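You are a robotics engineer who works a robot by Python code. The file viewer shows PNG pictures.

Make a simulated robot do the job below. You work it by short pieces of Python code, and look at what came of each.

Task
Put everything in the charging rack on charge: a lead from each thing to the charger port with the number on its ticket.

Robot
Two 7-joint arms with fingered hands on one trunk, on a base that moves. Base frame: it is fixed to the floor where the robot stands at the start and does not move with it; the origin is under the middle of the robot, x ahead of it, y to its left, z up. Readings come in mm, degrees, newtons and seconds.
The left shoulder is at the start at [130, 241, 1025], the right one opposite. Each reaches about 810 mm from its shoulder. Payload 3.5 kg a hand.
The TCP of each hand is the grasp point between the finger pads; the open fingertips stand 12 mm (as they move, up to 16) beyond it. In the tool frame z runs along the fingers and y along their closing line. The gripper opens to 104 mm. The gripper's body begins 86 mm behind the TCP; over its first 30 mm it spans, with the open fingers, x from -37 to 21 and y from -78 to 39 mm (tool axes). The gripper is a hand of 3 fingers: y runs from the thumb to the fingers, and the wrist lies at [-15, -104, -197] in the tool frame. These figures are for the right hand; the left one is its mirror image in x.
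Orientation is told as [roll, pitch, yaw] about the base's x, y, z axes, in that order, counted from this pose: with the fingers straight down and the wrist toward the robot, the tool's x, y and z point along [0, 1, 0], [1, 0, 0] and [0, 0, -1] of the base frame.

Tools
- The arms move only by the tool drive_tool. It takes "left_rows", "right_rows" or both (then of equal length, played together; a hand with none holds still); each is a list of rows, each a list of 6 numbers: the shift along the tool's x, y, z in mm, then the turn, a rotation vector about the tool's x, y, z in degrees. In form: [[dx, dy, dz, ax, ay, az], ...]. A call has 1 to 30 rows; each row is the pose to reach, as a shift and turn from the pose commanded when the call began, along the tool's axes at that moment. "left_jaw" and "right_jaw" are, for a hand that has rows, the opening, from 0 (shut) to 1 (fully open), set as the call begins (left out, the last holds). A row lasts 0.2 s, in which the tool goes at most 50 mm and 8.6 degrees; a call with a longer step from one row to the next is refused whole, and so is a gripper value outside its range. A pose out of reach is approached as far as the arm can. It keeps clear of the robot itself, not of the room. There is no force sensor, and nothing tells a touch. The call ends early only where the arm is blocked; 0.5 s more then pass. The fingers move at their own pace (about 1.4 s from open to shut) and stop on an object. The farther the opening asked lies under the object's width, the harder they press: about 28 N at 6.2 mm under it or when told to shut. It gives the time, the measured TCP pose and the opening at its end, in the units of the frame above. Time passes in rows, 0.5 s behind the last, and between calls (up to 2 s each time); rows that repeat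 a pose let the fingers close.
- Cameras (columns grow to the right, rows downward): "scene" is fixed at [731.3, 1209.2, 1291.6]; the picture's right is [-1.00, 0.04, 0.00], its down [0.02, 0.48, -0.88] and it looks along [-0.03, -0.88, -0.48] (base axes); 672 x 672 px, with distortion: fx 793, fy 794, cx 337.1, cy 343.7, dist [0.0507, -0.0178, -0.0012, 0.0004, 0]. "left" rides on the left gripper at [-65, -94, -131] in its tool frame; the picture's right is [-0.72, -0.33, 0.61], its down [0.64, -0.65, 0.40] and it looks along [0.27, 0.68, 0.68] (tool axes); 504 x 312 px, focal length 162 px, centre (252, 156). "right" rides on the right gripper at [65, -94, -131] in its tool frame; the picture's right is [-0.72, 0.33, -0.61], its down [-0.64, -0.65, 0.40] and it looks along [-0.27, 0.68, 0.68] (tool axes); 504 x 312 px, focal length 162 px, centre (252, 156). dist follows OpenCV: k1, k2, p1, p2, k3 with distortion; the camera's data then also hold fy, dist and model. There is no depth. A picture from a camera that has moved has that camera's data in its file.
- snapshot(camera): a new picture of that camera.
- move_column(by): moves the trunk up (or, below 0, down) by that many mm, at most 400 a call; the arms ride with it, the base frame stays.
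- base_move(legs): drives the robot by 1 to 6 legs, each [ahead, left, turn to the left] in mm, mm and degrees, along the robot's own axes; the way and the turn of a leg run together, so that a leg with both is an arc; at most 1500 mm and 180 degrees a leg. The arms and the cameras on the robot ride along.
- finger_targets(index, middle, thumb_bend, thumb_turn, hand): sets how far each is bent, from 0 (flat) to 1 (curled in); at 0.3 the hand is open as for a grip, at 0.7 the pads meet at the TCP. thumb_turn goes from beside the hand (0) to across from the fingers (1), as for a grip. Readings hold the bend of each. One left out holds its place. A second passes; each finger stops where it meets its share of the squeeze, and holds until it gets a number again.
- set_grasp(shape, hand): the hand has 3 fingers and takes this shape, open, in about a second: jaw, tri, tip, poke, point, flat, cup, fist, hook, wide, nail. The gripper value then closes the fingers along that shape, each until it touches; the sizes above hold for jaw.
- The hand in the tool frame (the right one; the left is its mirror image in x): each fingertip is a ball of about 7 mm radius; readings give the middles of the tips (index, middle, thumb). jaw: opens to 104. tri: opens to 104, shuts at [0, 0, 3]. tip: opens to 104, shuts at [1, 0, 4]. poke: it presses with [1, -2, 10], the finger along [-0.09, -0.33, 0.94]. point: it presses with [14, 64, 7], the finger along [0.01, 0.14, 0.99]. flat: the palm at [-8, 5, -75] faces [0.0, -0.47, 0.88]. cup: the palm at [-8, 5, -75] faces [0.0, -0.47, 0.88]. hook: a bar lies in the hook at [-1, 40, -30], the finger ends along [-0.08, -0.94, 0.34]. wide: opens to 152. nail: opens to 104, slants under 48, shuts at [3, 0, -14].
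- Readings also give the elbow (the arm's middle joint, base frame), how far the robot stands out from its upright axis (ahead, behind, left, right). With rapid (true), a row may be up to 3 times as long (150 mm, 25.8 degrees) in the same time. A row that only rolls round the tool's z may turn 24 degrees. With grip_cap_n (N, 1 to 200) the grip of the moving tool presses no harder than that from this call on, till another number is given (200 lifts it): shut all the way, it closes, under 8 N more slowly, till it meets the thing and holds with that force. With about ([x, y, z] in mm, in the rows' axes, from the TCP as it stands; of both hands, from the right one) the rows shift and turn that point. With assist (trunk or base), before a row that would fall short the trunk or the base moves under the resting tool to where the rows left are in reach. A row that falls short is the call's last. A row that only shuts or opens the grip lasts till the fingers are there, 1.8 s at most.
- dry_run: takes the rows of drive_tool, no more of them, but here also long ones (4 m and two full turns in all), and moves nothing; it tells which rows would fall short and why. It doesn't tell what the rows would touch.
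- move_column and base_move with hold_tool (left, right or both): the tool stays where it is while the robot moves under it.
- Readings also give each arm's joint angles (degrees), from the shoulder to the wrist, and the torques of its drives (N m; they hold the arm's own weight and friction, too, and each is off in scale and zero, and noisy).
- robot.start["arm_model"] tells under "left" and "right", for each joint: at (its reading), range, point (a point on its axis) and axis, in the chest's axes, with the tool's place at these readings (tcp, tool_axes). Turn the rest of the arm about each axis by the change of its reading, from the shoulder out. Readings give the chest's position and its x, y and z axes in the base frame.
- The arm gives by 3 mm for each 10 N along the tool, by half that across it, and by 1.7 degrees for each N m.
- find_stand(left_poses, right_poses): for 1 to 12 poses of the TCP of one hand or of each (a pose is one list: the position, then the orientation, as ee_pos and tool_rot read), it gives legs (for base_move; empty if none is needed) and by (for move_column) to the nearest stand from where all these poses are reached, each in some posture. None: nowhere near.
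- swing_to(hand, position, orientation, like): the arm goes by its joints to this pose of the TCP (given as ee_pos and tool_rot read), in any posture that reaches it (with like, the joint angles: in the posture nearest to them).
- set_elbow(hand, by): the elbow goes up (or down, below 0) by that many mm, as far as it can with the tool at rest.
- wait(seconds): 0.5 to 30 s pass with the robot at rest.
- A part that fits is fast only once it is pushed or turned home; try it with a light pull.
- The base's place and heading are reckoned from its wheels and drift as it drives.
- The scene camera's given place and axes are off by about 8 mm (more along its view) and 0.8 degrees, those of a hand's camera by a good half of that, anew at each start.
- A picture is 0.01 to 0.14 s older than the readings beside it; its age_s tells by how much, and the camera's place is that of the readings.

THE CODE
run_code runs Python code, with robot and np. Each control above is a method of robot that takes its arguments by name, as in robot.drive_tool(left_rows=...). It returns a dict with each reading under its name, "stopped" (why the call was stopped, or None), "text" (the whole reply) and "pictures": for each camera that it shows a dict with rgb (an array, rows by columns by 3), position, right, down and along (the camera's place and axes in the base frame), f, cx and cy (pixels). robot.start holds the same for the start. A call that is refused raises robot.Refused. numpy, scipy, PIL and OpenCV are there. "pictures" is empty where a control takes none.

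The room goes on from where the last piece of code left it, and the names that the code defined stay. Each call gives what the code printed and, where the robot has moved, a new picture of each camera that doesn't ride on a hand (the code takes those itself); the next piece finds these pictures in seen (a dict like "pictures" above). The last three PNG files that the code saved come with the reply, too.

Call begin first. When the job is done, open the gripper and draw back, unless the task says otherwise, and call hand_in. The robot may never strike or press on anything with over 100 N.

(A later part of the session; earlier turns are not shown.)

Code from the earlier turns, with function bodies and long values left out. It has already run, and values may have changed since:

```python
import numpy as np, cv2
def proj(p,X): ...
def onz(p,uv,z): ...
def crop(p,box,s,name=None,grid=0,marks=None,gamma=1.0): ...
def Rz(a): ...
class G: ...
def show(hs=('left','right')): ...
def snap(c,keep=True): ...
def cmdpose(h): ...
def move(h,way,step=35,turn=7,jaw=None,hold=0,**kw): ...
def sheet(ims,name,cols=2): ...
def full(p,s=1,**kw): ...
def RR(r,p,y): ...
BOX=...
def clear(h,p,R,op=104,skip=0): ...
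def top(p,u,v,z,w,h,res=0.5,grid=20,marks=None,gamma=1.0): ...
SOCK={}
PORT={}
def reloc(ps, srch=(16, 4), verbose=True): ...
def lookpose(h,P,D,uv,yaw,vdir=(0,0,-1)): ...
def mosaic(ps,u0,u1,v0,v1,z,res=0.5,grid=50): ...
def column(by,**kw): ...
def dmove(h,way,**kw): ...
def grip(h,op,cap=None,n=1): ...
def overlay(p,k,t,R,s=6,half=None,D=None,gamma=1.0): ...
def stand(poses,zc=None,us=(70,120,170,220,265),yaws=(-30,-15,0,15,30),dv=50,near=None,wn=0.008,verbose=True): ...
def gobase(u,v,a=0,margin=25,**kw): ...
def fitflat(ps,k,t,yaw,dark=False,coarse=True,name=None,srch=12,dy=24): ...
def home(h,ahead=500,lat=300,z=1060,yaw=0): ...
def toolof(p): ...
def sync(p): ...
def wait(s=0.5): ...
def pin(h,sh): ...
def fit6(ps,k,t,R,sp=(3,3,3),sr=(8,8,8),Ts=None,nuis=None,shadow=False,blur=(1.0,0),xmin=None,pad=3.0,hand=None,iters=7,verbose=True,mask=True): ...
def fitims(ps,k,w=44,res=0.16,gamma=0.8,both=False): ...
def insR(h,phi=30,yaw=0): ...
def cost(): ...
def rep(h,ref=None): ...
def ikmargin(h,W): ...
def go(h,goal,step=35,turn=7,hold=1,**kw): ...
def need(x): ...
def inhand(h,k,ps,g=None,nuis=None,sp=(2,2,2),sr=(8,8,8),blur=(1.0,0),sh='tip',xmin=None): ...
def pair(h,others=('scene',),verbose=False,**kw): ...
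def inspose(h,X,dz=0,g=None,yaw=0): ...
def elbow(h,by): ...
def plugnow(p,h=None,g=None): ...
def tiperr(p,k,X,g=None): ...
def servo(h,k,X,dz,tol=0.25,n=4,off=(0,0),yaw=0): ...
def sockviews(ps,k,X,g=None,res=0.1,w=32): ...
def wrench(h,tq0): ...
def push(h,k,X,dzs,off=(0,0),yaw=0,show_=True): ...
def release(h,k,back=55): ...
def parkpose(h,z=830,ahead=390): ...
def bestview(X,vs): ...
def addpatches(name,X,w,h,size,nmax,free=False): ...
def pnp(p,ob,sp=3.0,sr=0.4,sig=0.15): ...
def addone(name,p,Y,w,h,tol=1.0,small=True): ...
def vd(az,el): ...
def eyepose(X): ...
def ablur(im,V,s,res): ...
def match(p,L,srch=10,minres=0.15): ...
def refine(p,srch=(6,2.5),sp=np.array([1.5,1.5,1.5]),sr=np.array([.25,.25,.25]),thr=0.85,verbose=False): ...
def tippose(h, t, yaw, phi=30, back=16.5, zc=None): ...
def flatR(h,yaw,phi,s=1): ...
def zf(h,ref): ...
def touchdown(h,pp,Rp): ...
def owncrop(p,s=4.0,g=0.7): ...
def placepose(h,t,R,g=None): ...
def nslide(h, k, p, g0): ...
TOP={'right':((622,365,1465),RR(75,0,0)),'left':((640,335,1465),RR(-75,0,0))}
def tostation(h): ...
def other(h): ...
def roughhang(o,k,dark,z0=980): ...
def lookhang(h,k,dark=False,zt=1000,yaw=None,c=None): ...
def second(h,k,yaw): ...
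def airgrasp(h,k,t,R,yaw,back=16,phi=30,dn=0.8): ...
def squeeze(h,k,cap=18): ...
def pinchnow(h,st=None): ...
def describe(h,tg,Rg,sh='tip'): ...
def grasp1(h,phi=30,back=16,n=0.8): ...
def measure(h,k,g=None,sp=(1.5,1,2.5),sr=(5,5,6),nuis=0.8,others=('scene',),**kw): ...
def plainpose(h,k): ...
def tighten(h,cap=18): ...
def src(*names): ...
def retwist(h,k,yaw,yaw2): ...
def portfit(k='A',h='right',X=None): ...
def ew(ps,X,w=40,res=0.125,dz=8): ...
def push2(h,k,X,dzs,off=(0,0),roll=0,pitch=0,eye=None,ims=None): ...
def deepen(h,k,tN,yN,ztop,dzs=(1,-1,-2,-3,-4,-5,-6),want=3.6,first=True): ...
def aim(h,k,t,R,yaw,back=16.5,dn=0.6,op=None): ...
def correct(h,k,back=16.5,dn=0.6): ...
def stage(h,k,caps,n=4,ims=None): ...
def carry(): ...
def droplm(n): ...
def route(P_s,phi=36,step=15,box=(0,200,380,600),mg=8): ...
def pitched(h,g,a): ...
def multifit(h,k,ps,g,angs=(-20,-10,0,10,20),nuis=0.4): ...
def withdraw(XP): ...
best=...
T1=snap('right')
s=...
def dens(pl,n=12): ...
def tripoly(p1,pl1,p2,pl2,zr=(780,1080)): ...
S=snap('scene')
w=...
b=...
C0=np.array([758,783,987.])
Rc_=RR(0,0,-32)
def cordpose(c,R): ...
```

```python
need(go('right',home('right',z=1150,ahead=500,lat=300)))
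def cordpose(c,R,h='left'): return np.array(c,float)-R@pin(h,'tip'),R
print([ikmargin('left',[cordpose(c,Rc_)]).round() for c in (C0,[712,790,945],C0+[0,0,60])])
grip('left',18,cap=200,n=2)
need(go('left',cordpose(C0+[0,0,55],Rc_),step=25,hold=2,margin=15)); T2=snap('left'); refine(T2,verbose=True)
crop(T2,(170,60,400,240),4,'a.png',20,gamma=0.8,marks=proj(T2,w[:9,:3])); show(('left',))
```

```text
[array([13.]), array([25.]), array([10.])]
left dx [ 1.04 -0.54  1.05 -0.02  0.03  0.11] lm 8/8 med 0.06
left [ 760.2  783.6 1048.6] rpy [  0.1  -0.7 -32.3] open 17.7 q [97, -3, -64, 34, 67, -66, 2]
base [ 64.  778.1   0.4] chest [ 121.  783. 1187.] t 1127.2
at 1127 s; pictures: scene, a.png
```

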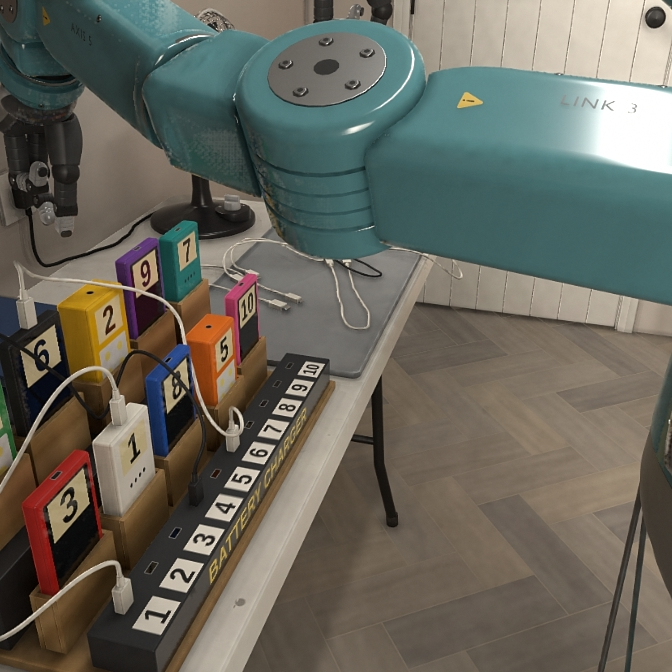

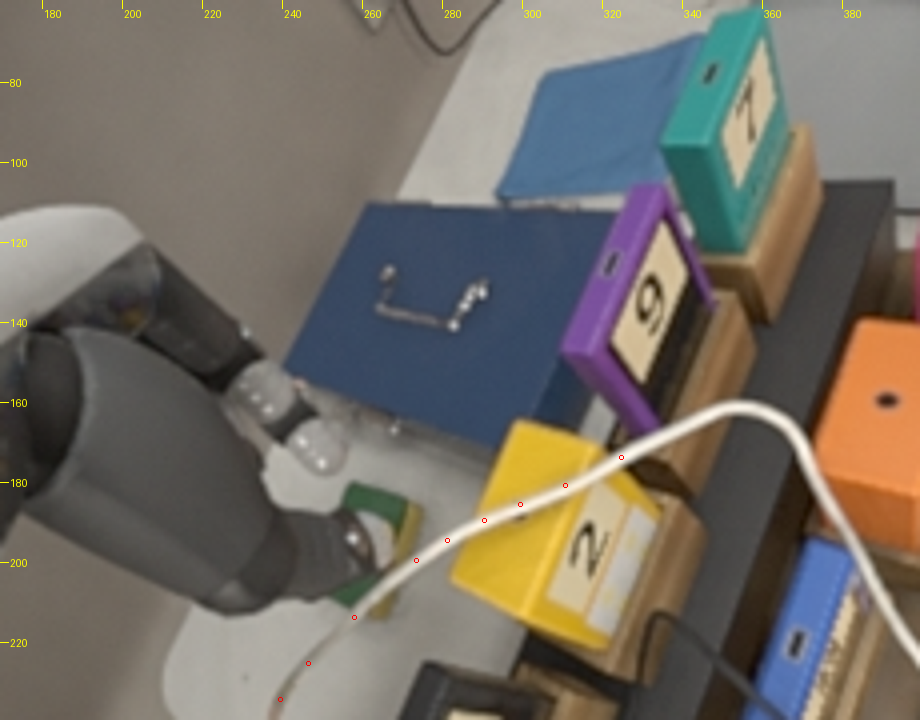

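```python
sync(T2); need(move('left',cordpose(C0+[0,0,0],Rc_),step=10,hold=2)); a=snap('left')
grip('left',0,cap=4,n=7); rep('left'); b_=snap('left')
need(move('left',[cordpose([735,787,990],Rc_),cordpose([706,790,980],Rc_),cordpose([703,792,945],Rc_)],step=7,hold=3)); c_=snap('left'); S=snap('scene')
sheet([owncrop(a),owncrop(b_),owncrop(c_)],'b.png',3); crop(S,(0,200,300,500),2.5,'a.png',gamma=0.8)
```

```text
left  op 0.0 [-0.7, 6.5, 5.0] [-0.6, -6.4, 6.0]
at 1135 s; pictures: scene, b.png, a.png
```

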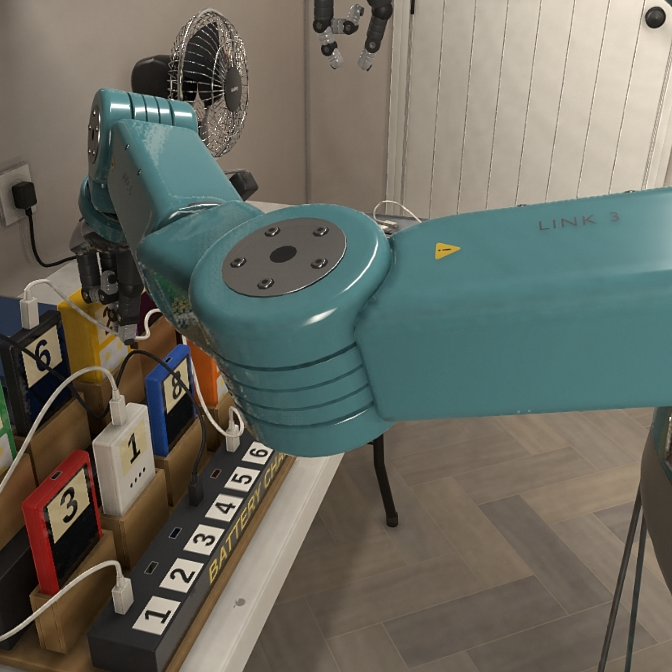

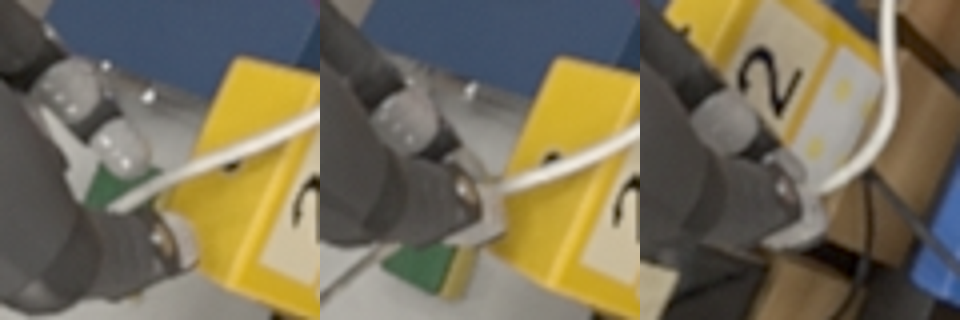

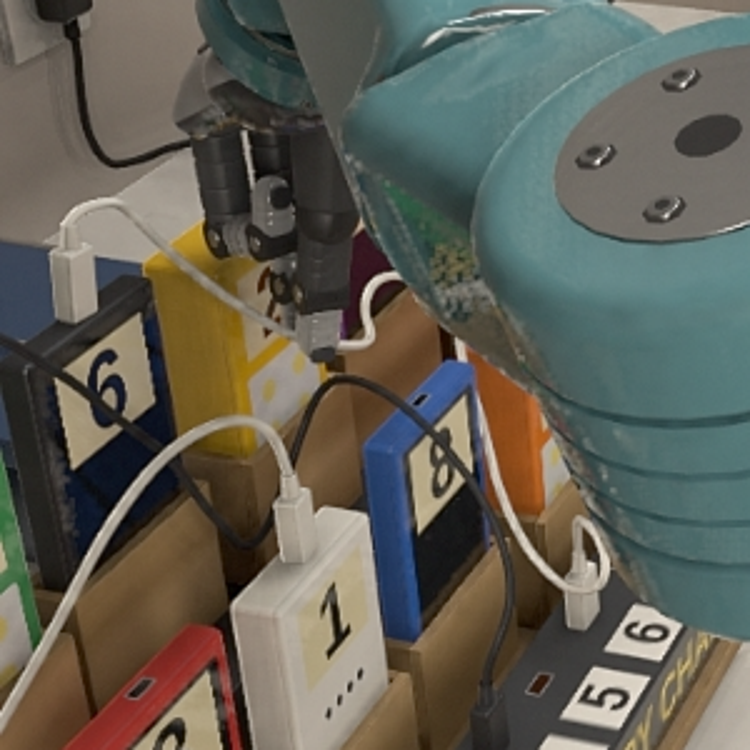

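```python
grip('left',10,cap=200,n=4); p,R=cmdpose('left'); need(move('left',[(p+[-4,2,30],R),(p+[-10,10,110],R)],step=10,hold=2)); T3=snap('left'); refine(T3,verbose=True)
crop(T3,(200,60,504,312),3,'a.png',20,gamma=0.8)
```

```text
left dx [-0.4  -0.99  0.1  -0.06 -0.03  0.08] lm 12/13 med 0.06
at 1140 s; pictures: scene, a.png
```

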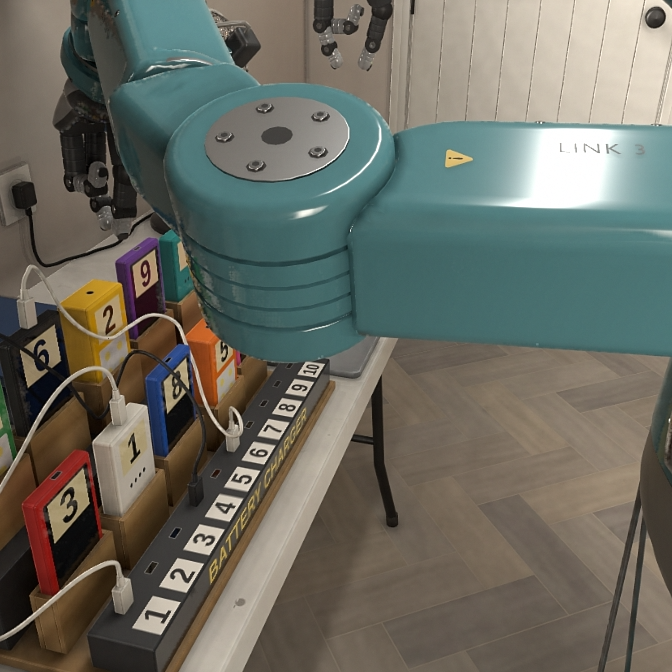

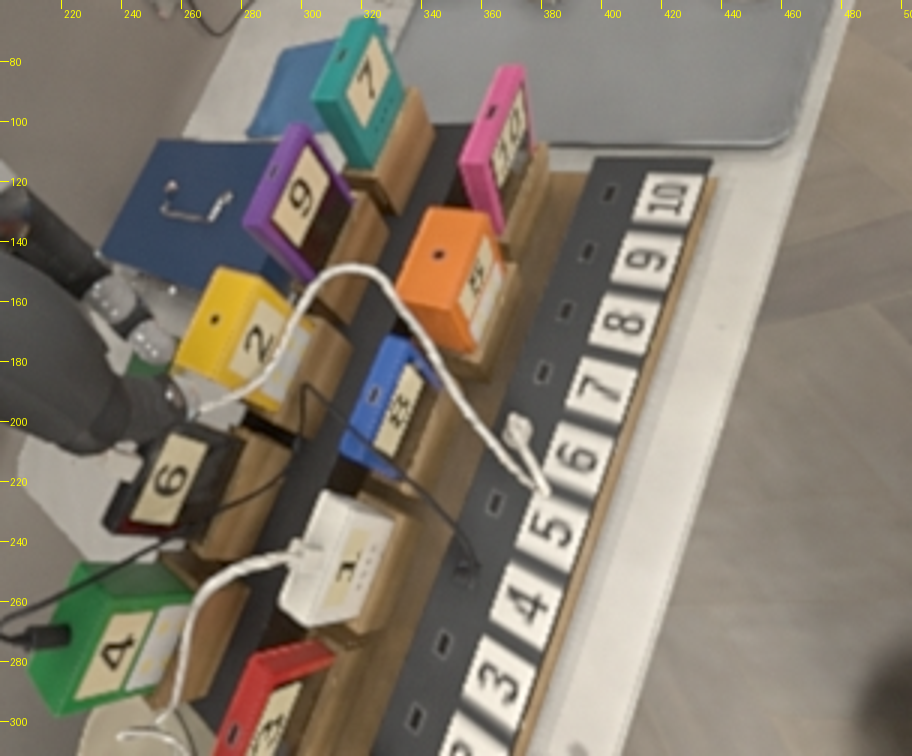

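```python
need(go('left',home('left',z=1180,ahead=470)))
s='''
def pickstand(tA,yA,us=(70,120,170,220,265),yaws=(-60,-45,-30,-15,0,15,30),zcs=(1186,),s=1,h='right'):
    pp,Rp=tippose(h,tA,yA,28)
    poses=[(h,pp,Rp),(h,pp+[0,0,140],Rp),(h,pp+Rz(yA)@[-45,0,45],Rp)]
    print('clear',[clear(h,p,R,20,skip=3) for _,p,R in poses])
    for zc in zcs: B=stand(poses,zc,us=us,yaws=yaws)
    return B
'''
open('lib51.py','w').write(s); exec(s)
tA=np.array([817,-13,746.]); yA=-3; B=pickstand(tA,yA,zcs=(1130,1186)); show()
```

```text
clear [(15, 'table', 4), (69, 'fan', 12), (60, 'table', 4)]
stand [170.   538.28   0.  ] score 34.0 best 34.0 [[25, 32, 39, 40, 40], [32, 40, 36, 32, 28], [24, 29, 35, 39, 36]]
stand [265.   538.28 -15.  ] score 34.2 best 34.2 [[21, 29, 35, 35, 35], [29, 36, 37, 33, 30], [18, 27, 36, 41, 39]]
left [ 529.7 1080.4 1181.5] rpy [-0.   0.1  0.5] open 11.2 q [102, 62, -56, 117, 79, -101, 49]
right [ 565.9  480.7 1152.1] rpy [-0.3 -0.1  0.2] open 16.6 q [134, 66, -102, 113, 84, -79, 49]
base [ 64.  778.    0.4] chest [ 118.  782. 1192.] t 1142.4
at 1142 s; pictures: scene
```

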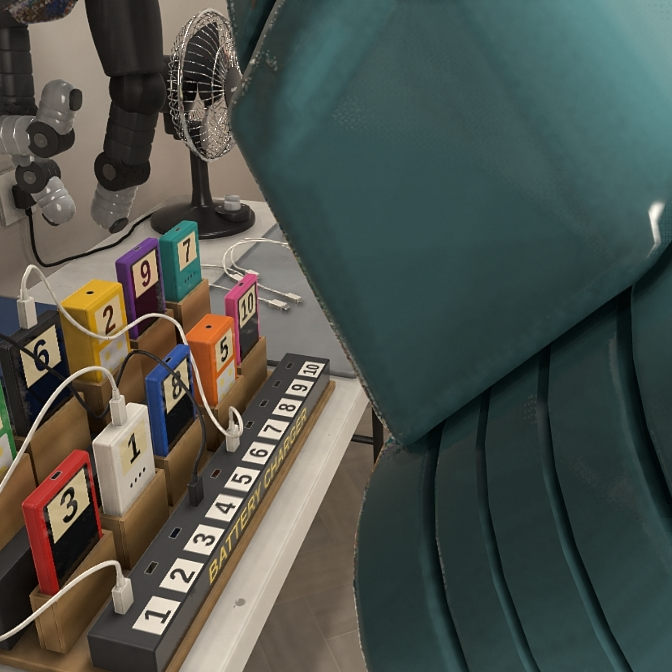

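```python
elbow('right',-170); show(('right',))
need(gobase(230,530,-10)); wait(0.5); reloc([snap('left'),snap('right')])
grip('right',17,cap=200,n=1); pp,Rp=tippose('right',tA,yA,28)
need(go('right',(pp+Rz(yA)@[-70,0,150],Rp))); P=snap('right')
mosaic([P],560,880,-170,300,746,res=0.5).save('a.png'); show()
```

```text
right [ 567.9  481.6 1151.6] rpy [-0.2 -0.1  0.1] open 16.6 q [77, 48, -26, 113, 61, -114, 38]
base [ 64.  778.1   0.4] chest [ 119.  782. 1190.] t 1144.5
left dx [ 3.1  -0.99 -0.18 -0.03 -0.03  0.  ] lm 7/7 med 0.03
right no landmarks
left [ 749.7  740.2 1179.5] rpy [ 0.   0.1 -9.9] open 11.2 q [105, 63, -57, 116, 80, -100, 49]
right [728.6  -7.9 905.6] rpy [ 28.2  -0.1 -93. ] open 16.6 q [43, 52, -35, 100, 16, -91, 118]
base [241.2 534.2  -9.6] chest [ 291.  522. 1189.] t 1154.2
at 1154 s; pictures: scene, a.png
```

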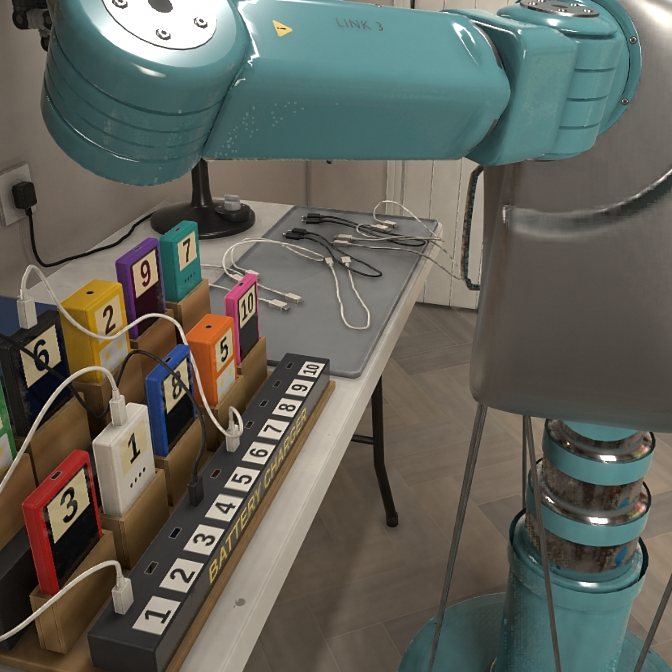

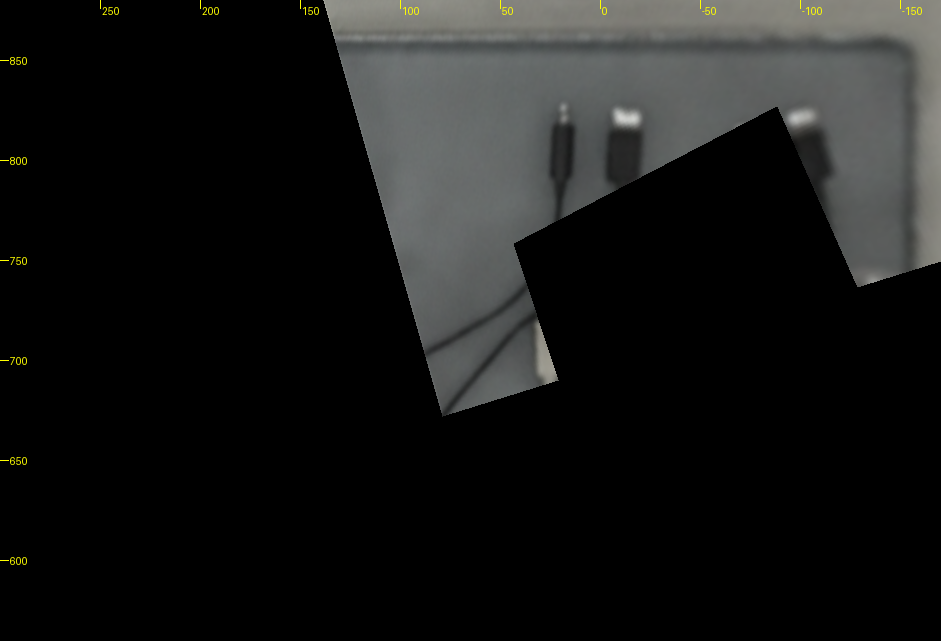

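```python
s='''
def pick1(tA,yA,tN,yN,kN,dark,back=18,op=17,k='A'):
    h='right'; pp,Rp=tippose(h,tA,yA,28)
    need(dmove(h,(pp+Rz(yA)@[-45,0,45],Rp),step=25,hold=2,margin=10)); P=snap(h)
    tA,yA=fitflat([P],k,tA,yA,dark=dark); ims=G.ims
    tN,yN=fitflat([P],kN,tN,yN,dark=dark); ims+=G.ims; sync(P)
    if abs(G.st[h+'_opening']-op)>1.5: grip(h,op,cap=200,n=5)
    pp,Rp=tippose(h,tA,yA,28,back=back)
    need(move(h,[(pp+[0,0,24],Rp)],step=20)); need(move(h,[(pp+[0,0,12],Rp)],step=7,hold=2)); P=snap(h); sync(P)
    T=np.array(G.st[h+'_fingertips'])[[0,2]]; a,A=toolof(P); print('tips rel',((T@A.T+a-tA)@Rz(yA)).round(1).tolist())
    G.ims=ims+[overlay(P,k,tA,Rz(yA),5,32)]; G.pk=dict(tA=tA,yA=yA,tN=tN,yN=yN,pp=pp,Rp=Rp,back=back,k=k,kN=kN,dark=dark)
def pick2(off=(0,0)):
    h='right'; K=G.pk; pp,Rp=K['pp']+Rz(K['yA'])@[off[0],off[1],0],K['Rp']; k=K['k']
    G.tq0=np.array(G.st[h+'_joint torques']); o=[]
    for dz in [6,3,0,-1.5]:
        need(move(h,[(pp+[0,0,dz],Rp)],step=2.5,hold=1)); o.append(zf(h,pp))
    print(o); pa=snap(h)
    grip(h,0,cap=4,n=8); rep(h); pb=snap(h)
    need(move(h,[(pp+[0,0,16],Rp)],step=4,hold=1)); rep(h); pc=snap(h); out=[]
    for b in(K['back']-4,K['back']-1):
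        g=fit6([pc],k,*grasp1(h,28,b,7),sp=(2,0.7,2.5),sr=(5,5,6),Ts=[toolof(pc)],hand=h,blur=(1.5,0),verbose=False); out.append((cost(),g,G.fit))
    c,G.g[h],G.fit=min(out,key=lambda o:o[0]); describe(h,*G.g[h])
    G.ims=[owncrop(x,g=0.6) for x in (pa,pb,pc)]+[i.resize((320,320)) for i in fitims([pc],k,gamma=0.6)]
'''
open('lib52.py','w').write(s); exec(s)
pick1(np.array([816,-13,746.]),-3,np.array([818,19,746.]),-2,'B',True); sheet(G.ims,'a.png',3)
```

```text
flat A [815.  -11.1 746. ] -2.3 ncc 0.9 dx [ 0.8 -1.7  0.7] [0.029]
flat B [816.8  19.2 746.9] -3.5 ncc 0.93 dx [-0.6  0.7  1.5] [0.016]
tips rel [[-16.7, -16.8, 18.0], [-17.7, 14.9, 20.0]]
at 1158 s; pictures: scene, a.png
```

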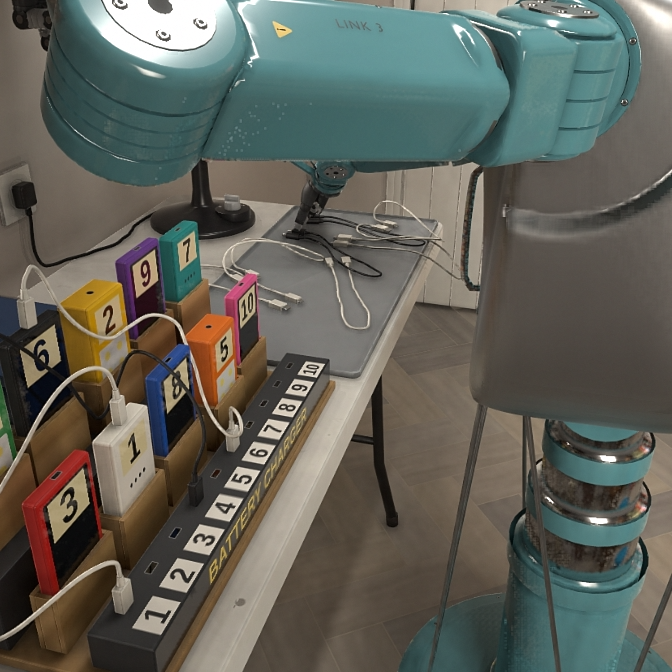

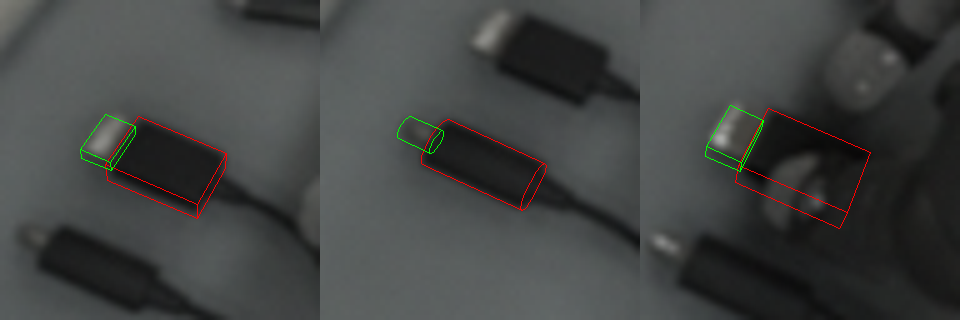

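```python
pick2(off=(0,0.6)); sheet(G.ims,'a.png',4)
```

```text
['dz 5.6 F -0.3', 'dz 1.6 F 0.5', 'dz 0.5 F 3.2', 'dz 0.4 F 3.5']
right  op 7.3 [1.2, 12.3, 4.9] [0.8, -14.2, 3.2]
right  op 8.4 [1.2, 12.3, 3.7] [-0.1, -14.1, 3.6]
right pinch(back,w,n) [18.3 -0.   7.6] rot(tw,pitch,yaw) [-0.3 -2.4  0.3] tip [19.9 -0.7 23. ]
at 1165 s; pictures: scene, a.png
```

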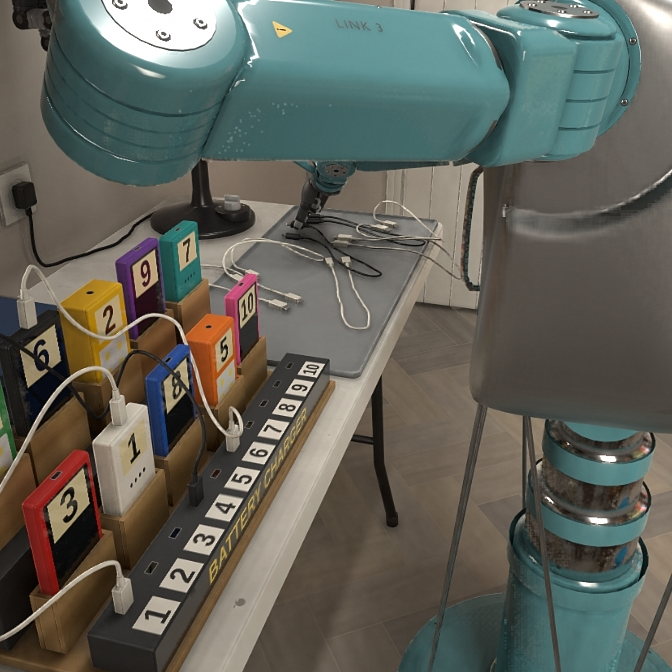

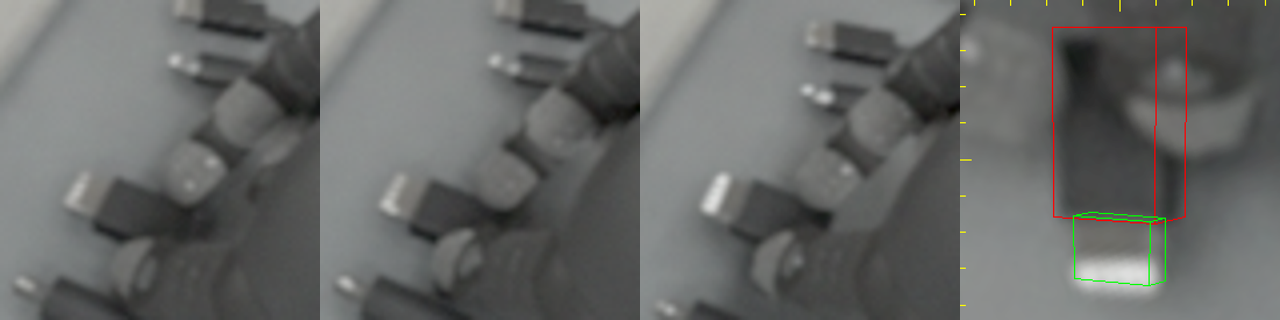

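```python
K=G.pk; deepen('right','A',K['tN']+Rz(K['yN'])@[4,0,0],K['yN'],752.4,dzs=(1,-1,-2.5,-4,-5,-6,-7),want=3.2); sheet(G.ims,'a.png',4)
```

```text
right pinch(back,w,n) [18.4 -0.5  6.8] rot(tw,pitch,yaw) [-0.4 -2.5  0.3] tip [20.3 -0.7 22.3]
cmd 1 dz 2.4 F -1.3 right pinch(back,w,n) [18.5 -0.6  8.3] rot(tw,pitch,yaw) [-0.4 -2.3  0.3] tip [19.6 -0.7 23.7]
cmd -1 dz 1.0 F 1.3 right pinch(back,w,n) [18.5 -0.5  7.9] rot(tw,pitch,yaw) [-0.4 -2.2  0.5] tip [19.8 -0.8 23.3]
cmd -2.5 dz 1.0 F 3.1 right pinch(back,w,n) [18.5 -0.5  7.2] rot(tw,pitch,yaw) [-0.4 -2.1  0.6] tip [20.1 -0.8 22.8]
cmd -4 dz -1.3 F 3.8 right pinch(back,w,n) [18.5 -0.5  6.9] rot(tw,pitch,yaw) [-0.4 -2.2  0.5] tip [20.2 -0.8 22.5]
cmd -5 dz -0.9 F 4.9 right pinch(back,w,n) [18.5 -0.5  6. ] rot(tw,pitch,yaw) [-0.4 -2.1  0.6] tip [20.6 -0.8 21.8]
cmd -6 dz -2.3 F 5.2 right pinch(back,w,n) [18.4 -0.5  5.2] rot(tw,pitch,yaw) [-0.4 -2.2  0.5] tip [21.  -0.8 21. ]
cmd -7 dz -4.1 F 4.7 right pinch(back,w,n) [18.4 -0.4  4. ] rot(tw,pitch,yaw) [-0.4 -2.   0.7] tip [21.5 -0.8 19.9]
right  op 10.3 [-1.0, 12.9, 4.1] [1.8, -13.6, 3.6]
at 1172 s; pictures: scene, a.png
```

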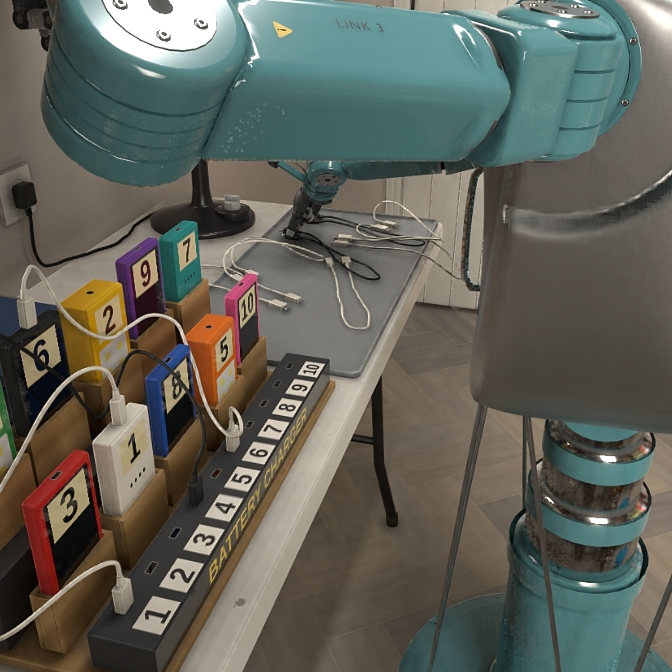

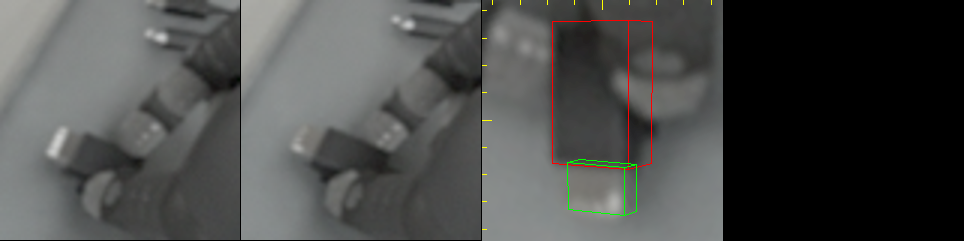

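```python
s='''
def finishpick(cap=18,k='A'):
    p,R=G.ped; grip('right',0,cap=4,n=2); need(move('right',(p+[0,0,12],R),step=4,hold=1))
    P=snap('right'); nslide('right',k,P,G.g['right']); tighten('right',cap); P=snap('right')
    G.g['right']=inhand('right',k,[P],None,sp=(1.5,0.7,2.5),sr=(4,5,5),blur=(1.5,0)); G.ims=[owncrop(P,3,0.6)]+fitims([P],k,gamma=0.6,res=0.183); return P
'''
open('lib53.py','w').write(s); exec(s)
deepen('right','A',None,None,None,dzs=(-7.8,),want=3.2,first=False); refA=finishpick(); sheet(G.ims,'a.png',4)
```

```text
cmd -7.8 dz -4.6 F 4.6 right pinch(back,w,n) [18.4 -0.4  3.1] rot(tw,pitch,yaw) [-0.4 -2.   0.9] tip [21.9 -0.8 19.2]
right  op 10.3 [-1.0, 12.9, 4.1] [1.8, -13.6, 3.6]
right pinch(back,w,n) [18.3  0.2  4.5] rot(tw,pitch,yaw) [-0.5 -2.1  0.8] tip [21.2 -0.8 20.4]
right  op 8.7 [0.9, 11.5, 4.0] [0.3, -13.4, 2.7]
fit A dx [ 0.1  0.  -0.5 -0.2  0.3  0.7] sd [0.55 0.64 1.29 3.84 4.52 3.25] [0.048]
right pinch(back,w,n) [18.5  0.4  3.5] rot(tw,pitch,yaw) [-0.6 -1.7  1.6] tip [21.8 -1.  19.7]
at 1178 s; pictures: scene, a.png
```

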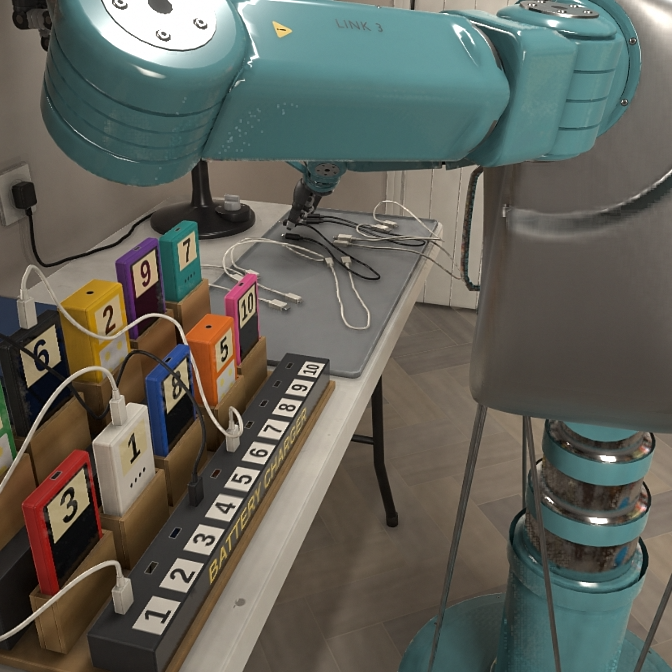

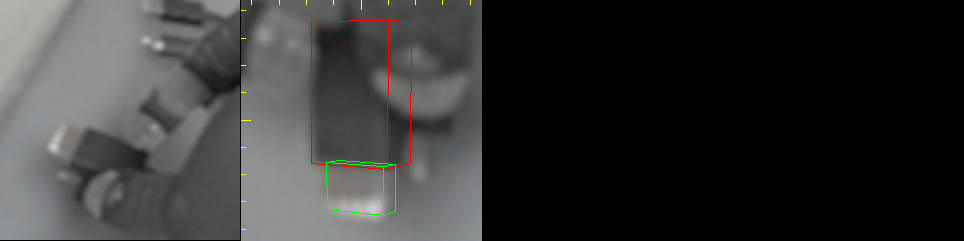

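```python
wait(2); P=snap('right'); nslide('right','A',P,G.g['right'])
p,R=cmdpose('right'); need(move('right',(p+[-20,10,130],R),step=25))
need(go('right',((730,60,1080),Rz(-50)@RR(15,0,0)),step=30)); ims=[crop(snap('scene'),(200,0,560,400),1.2)]
need(go('right',((730,70,1330),Rz(-35)@RR(50,0,0)),step=25)); ims+=[crop(snap('scene'),(200,0,560,400),1.2)]; rep('right')
sheet(ims+[owncrop(snap('right'))],'a.png',3); show()
```

```text
right pinch(back,w,n) [18.6  0.5  3.7] rot(tw,pitch,yaw) [-0.6 -1.5  2. ] tip [21.7 -1.  20. ]
right  op 8.2 [0.9, 11.5, 4.0] [0.9, -13.7, 4.2]
left [ 749.6  740.2 1179.6] rpy [ 0.   0.1 -9.9] open 11.2 q [104, 63, -57, 116, 80, -100, 49]
right [ 729.9   70.8 1332.3] rpy [ 50.    0.3 -34.7] open 8.2 q [93, 49, -15, 80, 69, -99, 58]
base [241.2 534.2  -9.6] chest [ 290.  522. 1191.] t 1190.6
at 1192 s; pictures: scene, a.png
```

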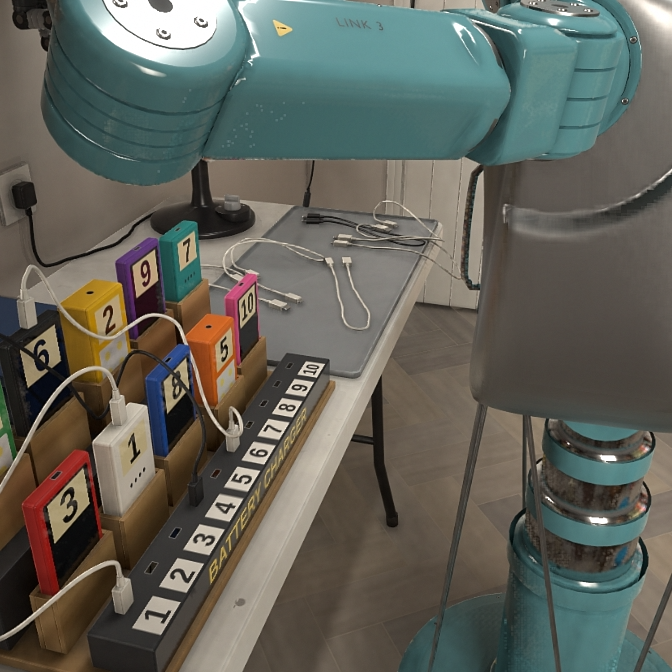

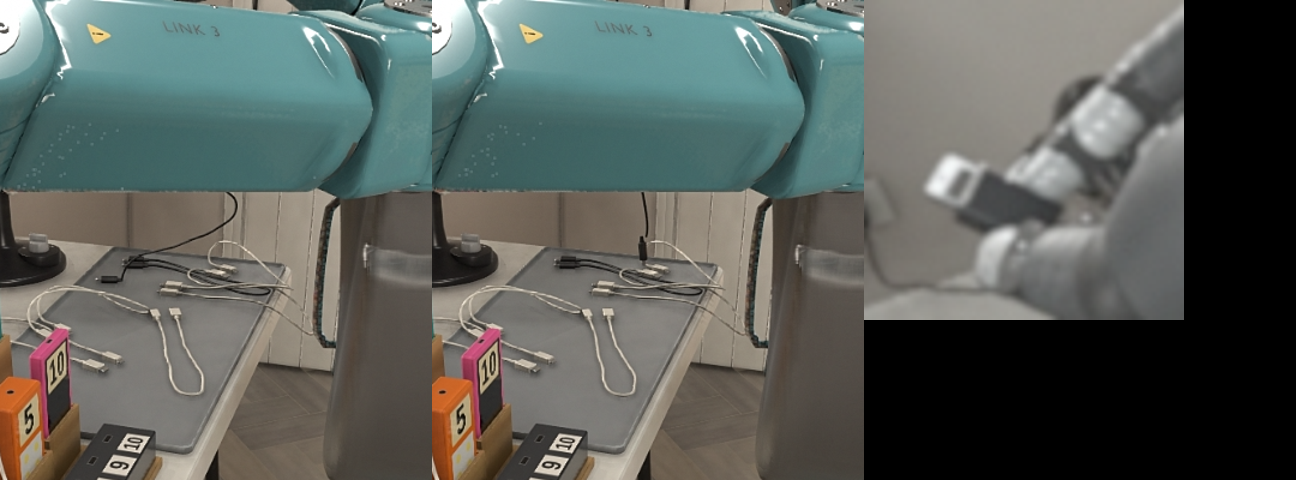

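```python
need(go('right',((670,270,1380),Rz(-15)@RR(60,0,0)),step=20)); tostation('right')
need(go('right',((622,365,1515),TOP['right'][1]),step=15)); wait(3); rep('right'); reloc([snap('left'),snap('right')])
t,R,tw=lookhang('left','B',dark=True,yaw=32); i1=G.ims[1::2]
t,R=second('left','B',-2); i1+=G.ims[-1:]
sheet(i1,'a.png',5); show()
```

```text
right  op 8.5 [0.9, 11.5, 4.0] [0.6, -12.4, 2.8]
left dx [-2.1  -0.41 -0.52  0.07  0.02 -0.06] lm 14/14 med 0.06
right no landmarks
hang [611.7 303.7 991.6] [0.79]
settled after 2
left dx [ 0.83 -0.42 -1.49 -0.03  0.17  0.09] lm 13/13 med 0.14
hang [ 597.   353.1 1004.9] [0.79 0.8 ]
[(2.5, 2)]
t [597.6 353.1 992.9] axis [-0.01  0.01 -1.  ] twist 2.5 sd [ 0.7  0.6  1.4 13.7  0.9  1.6] nuis [-0.1 -0.3]
twist 2
fit B dx [-0.5  1.4  1.2 -0.3  0.1 -0.3  1.4 -1.  -0.6 -1.1] sd [0.66 0.75 1.13 7.58 0.9  1.15] [0.037, 0.068, 0.041]
t [596.5 351.6 993.3] axis [-0.    0.01 -1.  ] twist 3
left [ 536.8  354.3 1052. ] rpy [ 60.1   0.3 -92.2] open 28.7 q [89, 26, -96, 123, 15, -56, 8]
right [ 618.4  364.3 1516.6] rpy [75.1  0.1 -0.4] open 9.0 q [106, 9, -19, 64, 66, -79, 74]
base [ 44.9 394.5  -0.5] chest [  85.  395. 1230.] t 1224.7
at 1225 s; pictures: scene, a.png
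```

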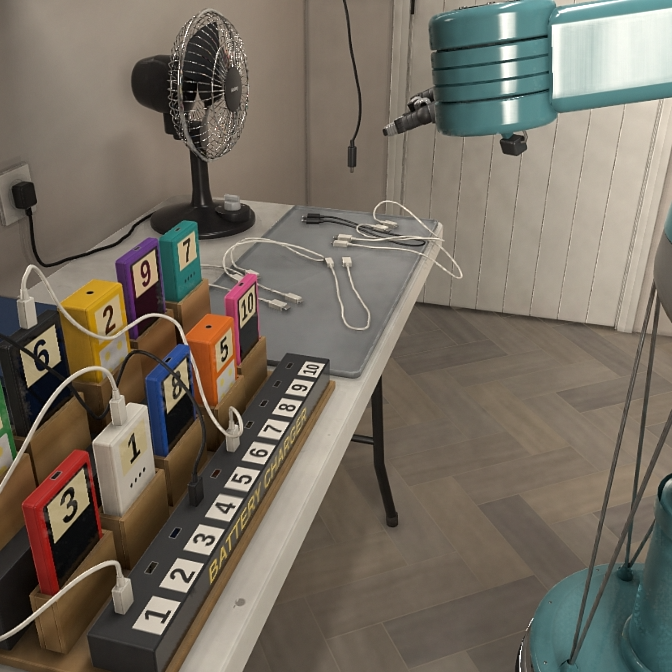

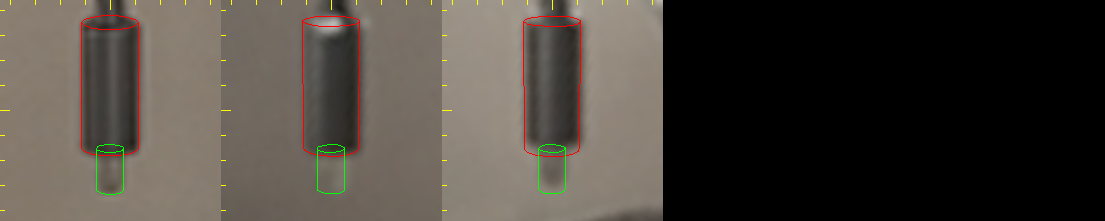

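```python
g=aim('left','B',t,R,24,back=17,dn=2.3); correct('left','B',back=17,dn=1.5); sheet(G.ims,'a.png',5)
```

```text
fit B dx [ 0.1 -0.8 -0.1 -0.   0.3 -0.1 -0.5 -0. ] sd [0.71 0.62 0.85 0.3  1.47 1.38] [0.13, 0.053]
left pinch(back,w,n) [17.1  0.8  2.3] rot(tw,pitch,yaw) [-0.   0.3 -0.1] tip [-20.6  -1.   18.7]
shift [ 0.4  1.  -0.1]
left  op 7.9 [-0.9, 9.4, 4.0] [0.1, -13.5, 3.2]
fit B dx [-0.4 -0.2 -2.3  0.  -0.1 -0.4] sd [0.65 0.66 1.15 0.3  3.74 4.54] [0.15]
left pinch(back,w,n) [16.6  0.1  3.8] rot(tw,pitch,yaw) [ 0.  -0.1 -0.4] tip [-19.5  -2.   19.6]
at 1231 s; pictures: scene, a.png
```

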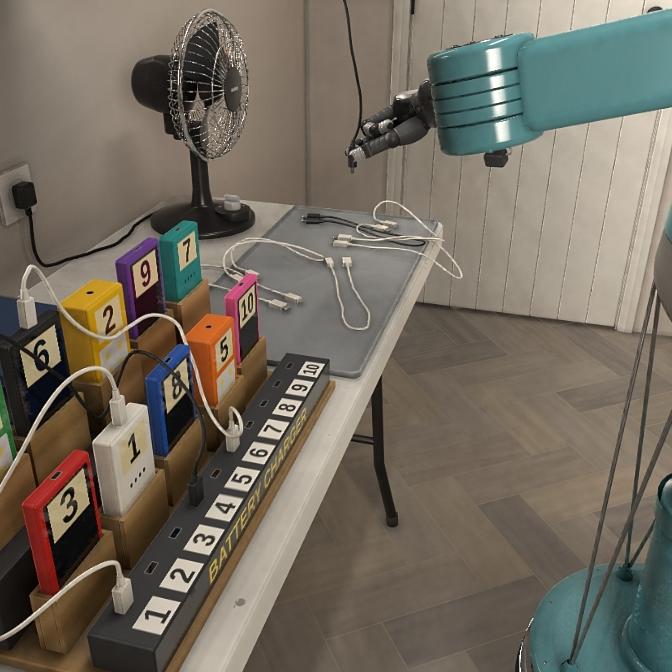

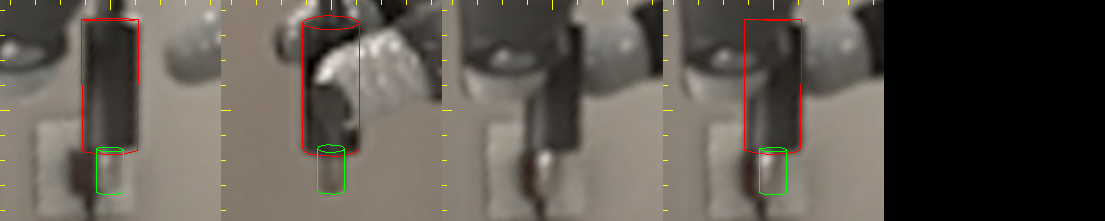

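```python
for c in (6,8,10,13): grip('left',0,cap=c,n=4)
rep('left'); G.g['left']=grasp1('left',30,16.5,3.3); plainpose('left','B'); G.ims=[]
ps=measure('left','B',sp=(1.5,0.8,2.5),nuis=1.0); refB=ps; rep('left')
sheet([i.resize((330,330)) for i in G.ims],'a.png',4)
```

```text
left  op 6.2 [-0.4, 8.3, 4.6] [0.8, -12.3, 3.2]
fit B dx [-0.1 -0.8 -0.1  0.   1.8  0.2 -0.8 -0.6] sd [0.45 0.57 0.8  0.3  1.38 3.53] [0.053, 0.128]
left pinch(back,w,n) [16.5  0.8  2.9] rot(tw,pitch,yaw) [0.  1.8 0.2] tip [-19.4  -2.5  19.4]
left  op 6.2 [-0.4, 8.3, 4.6] [0.8, -12.3, 3.2]
at 1236 s; pictures: scene, a.png
```

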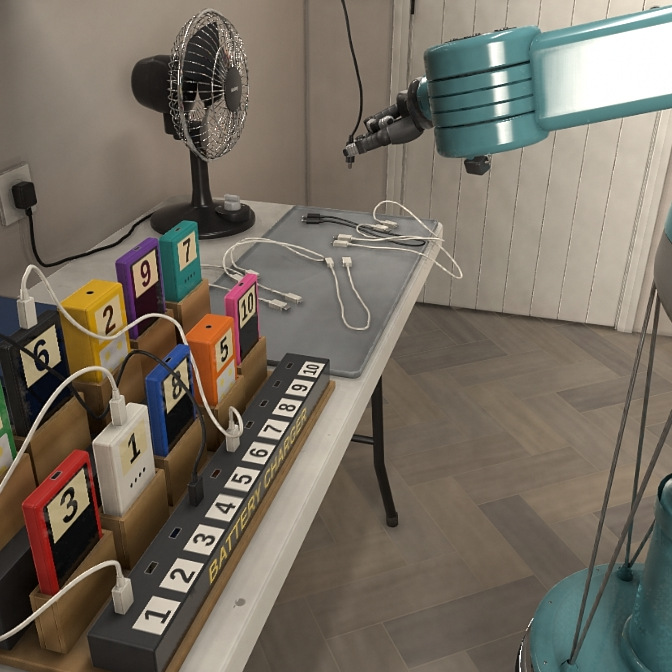

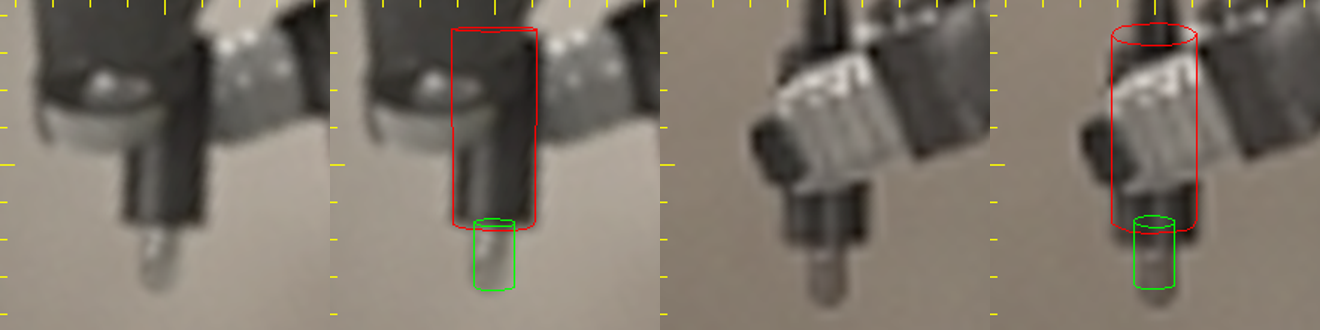

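```python
carry(); X=np.array(SOCK[2]); XP=np.array(PORT[2])
BOX['plug6']=((715,800,960),(772,875,1040))
need(gobase(70,590,0)); column(-45,hold_tool='both'); wait(0.5); reloc([snap('left'),snap('right')])
need(go('right',((640,490,1150),insR('right',38,0)),step=25))
print(clear('left',*inspose('left',X,0),op=8,skip=3))
need(go('left',inspose('left',X,60),step=20,margin=12)); wait(1)
Lp=snap('left'); Rp=snap('right'); refine(Lp,verbose=True); refine(Rp,verbose=True)
sheet([full(Lp,1.5),full(Rp,1.5)],'a.png',2); show()
```

```text
left  op 6.2 [-0.4, 8.3, 4.6] [-0.1, -12.5, 3.2]
right  op 8.6 [0.9, 12.0, 3.6] [0.3, -13.2, 3.2]
left dx [ 1.15  1.02 -0.3   0.11  0.03 -0.01] lm 15/17 med 0.07
right dx [ 0.48  1.19  0.54  0.01 -0.13 -0.17] lm 12/12 med 0.12
(-6, 'plug6', 5)
left dx [-0.05  1.04  0.28  0.16  0.1   0.3 ] lm 15/16 med 0.17
right dx [-1.65  0.34  0.1   0.07 -0.19  0.02] lm 14/14 med 0.07
left [ 746.3  760.1 1042.6] rpy [ 57.9   0.2 -90.2] open 6.2 q [106, 47, -104, 92, 87, -16, -61]
right [ 640.6  489.2 1150.1] rpy [-52.1  -0.   90. ] open 8.8 q [71, 27, -30, 113, 59, -82, -50]
base [ 71.  594.2  -0.2] chest [ 123.  597. 1181.] t 1264.2
at 1264 s; pictures: scene, a.png
```

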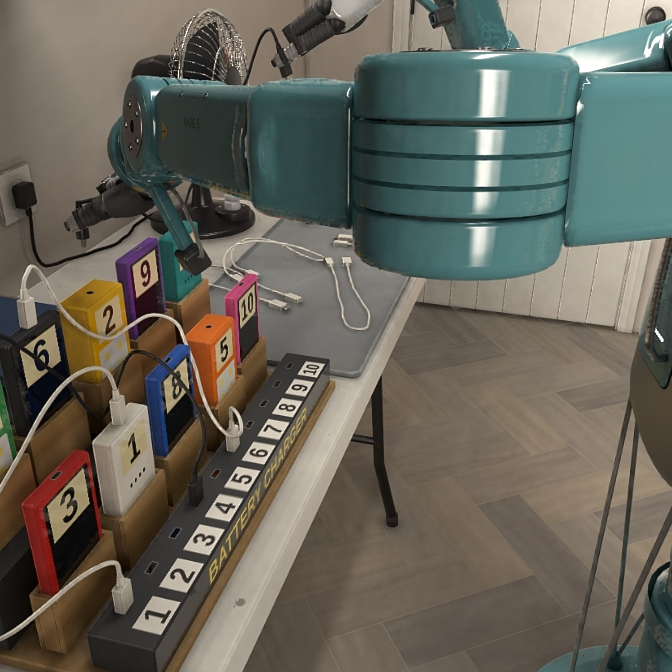

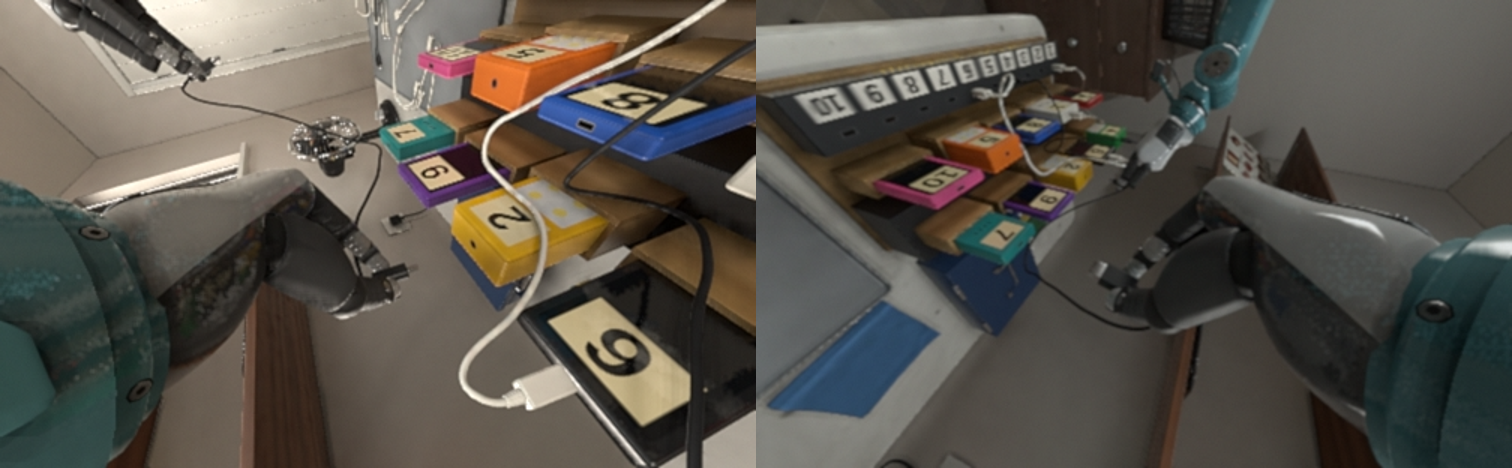

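```python
elbow('left',-45); need(move('left',inspose('left',X,24),step=8,hold=2)); show(('left',)); G.ims=[]
ps=pair('left',verbose=True); g=multifit('left','B',ps,G.g['left'],angs=(0,),nuis=0.6); print(tiperr(ps[0],'B',X)); print({k:v for k,v in ps[0]['lms'].items() if k.startswith('D2') or k=='T2'})
sheet(G.ims+sockviews(ps,'B',X+[0,0,6],res=0.2,w=44),'a.png',4)
```

```text
left [ 745.3  759.5 1007.4] rpy [ 58.    0.1 -90. ] open 6.3 q [90, 47, -87, 91, 78, -22, -63]
base [ 71.  594.2  -0.2] chest [ 123.  597. 1181.] t 1267.0
left dx [ 0.05  0.94 -0.16  0.22  0.11  0.31] lm 15/16 med 0.22
[8.8]
left pinch(back,w,n) [16.5  0.5  1.4] rot(tw,pitch,yaw) [-0.   2.8 -2.1] tip [-19.9  -3.2  18.4]
(array([-2.13,  1.26, 12.88]), array([ 2.34, -0.64,  0.23]))
{'D2_1': 0.1, 'D2_3': 0.01}
at 1267 s; pictures: scene, a.png
```

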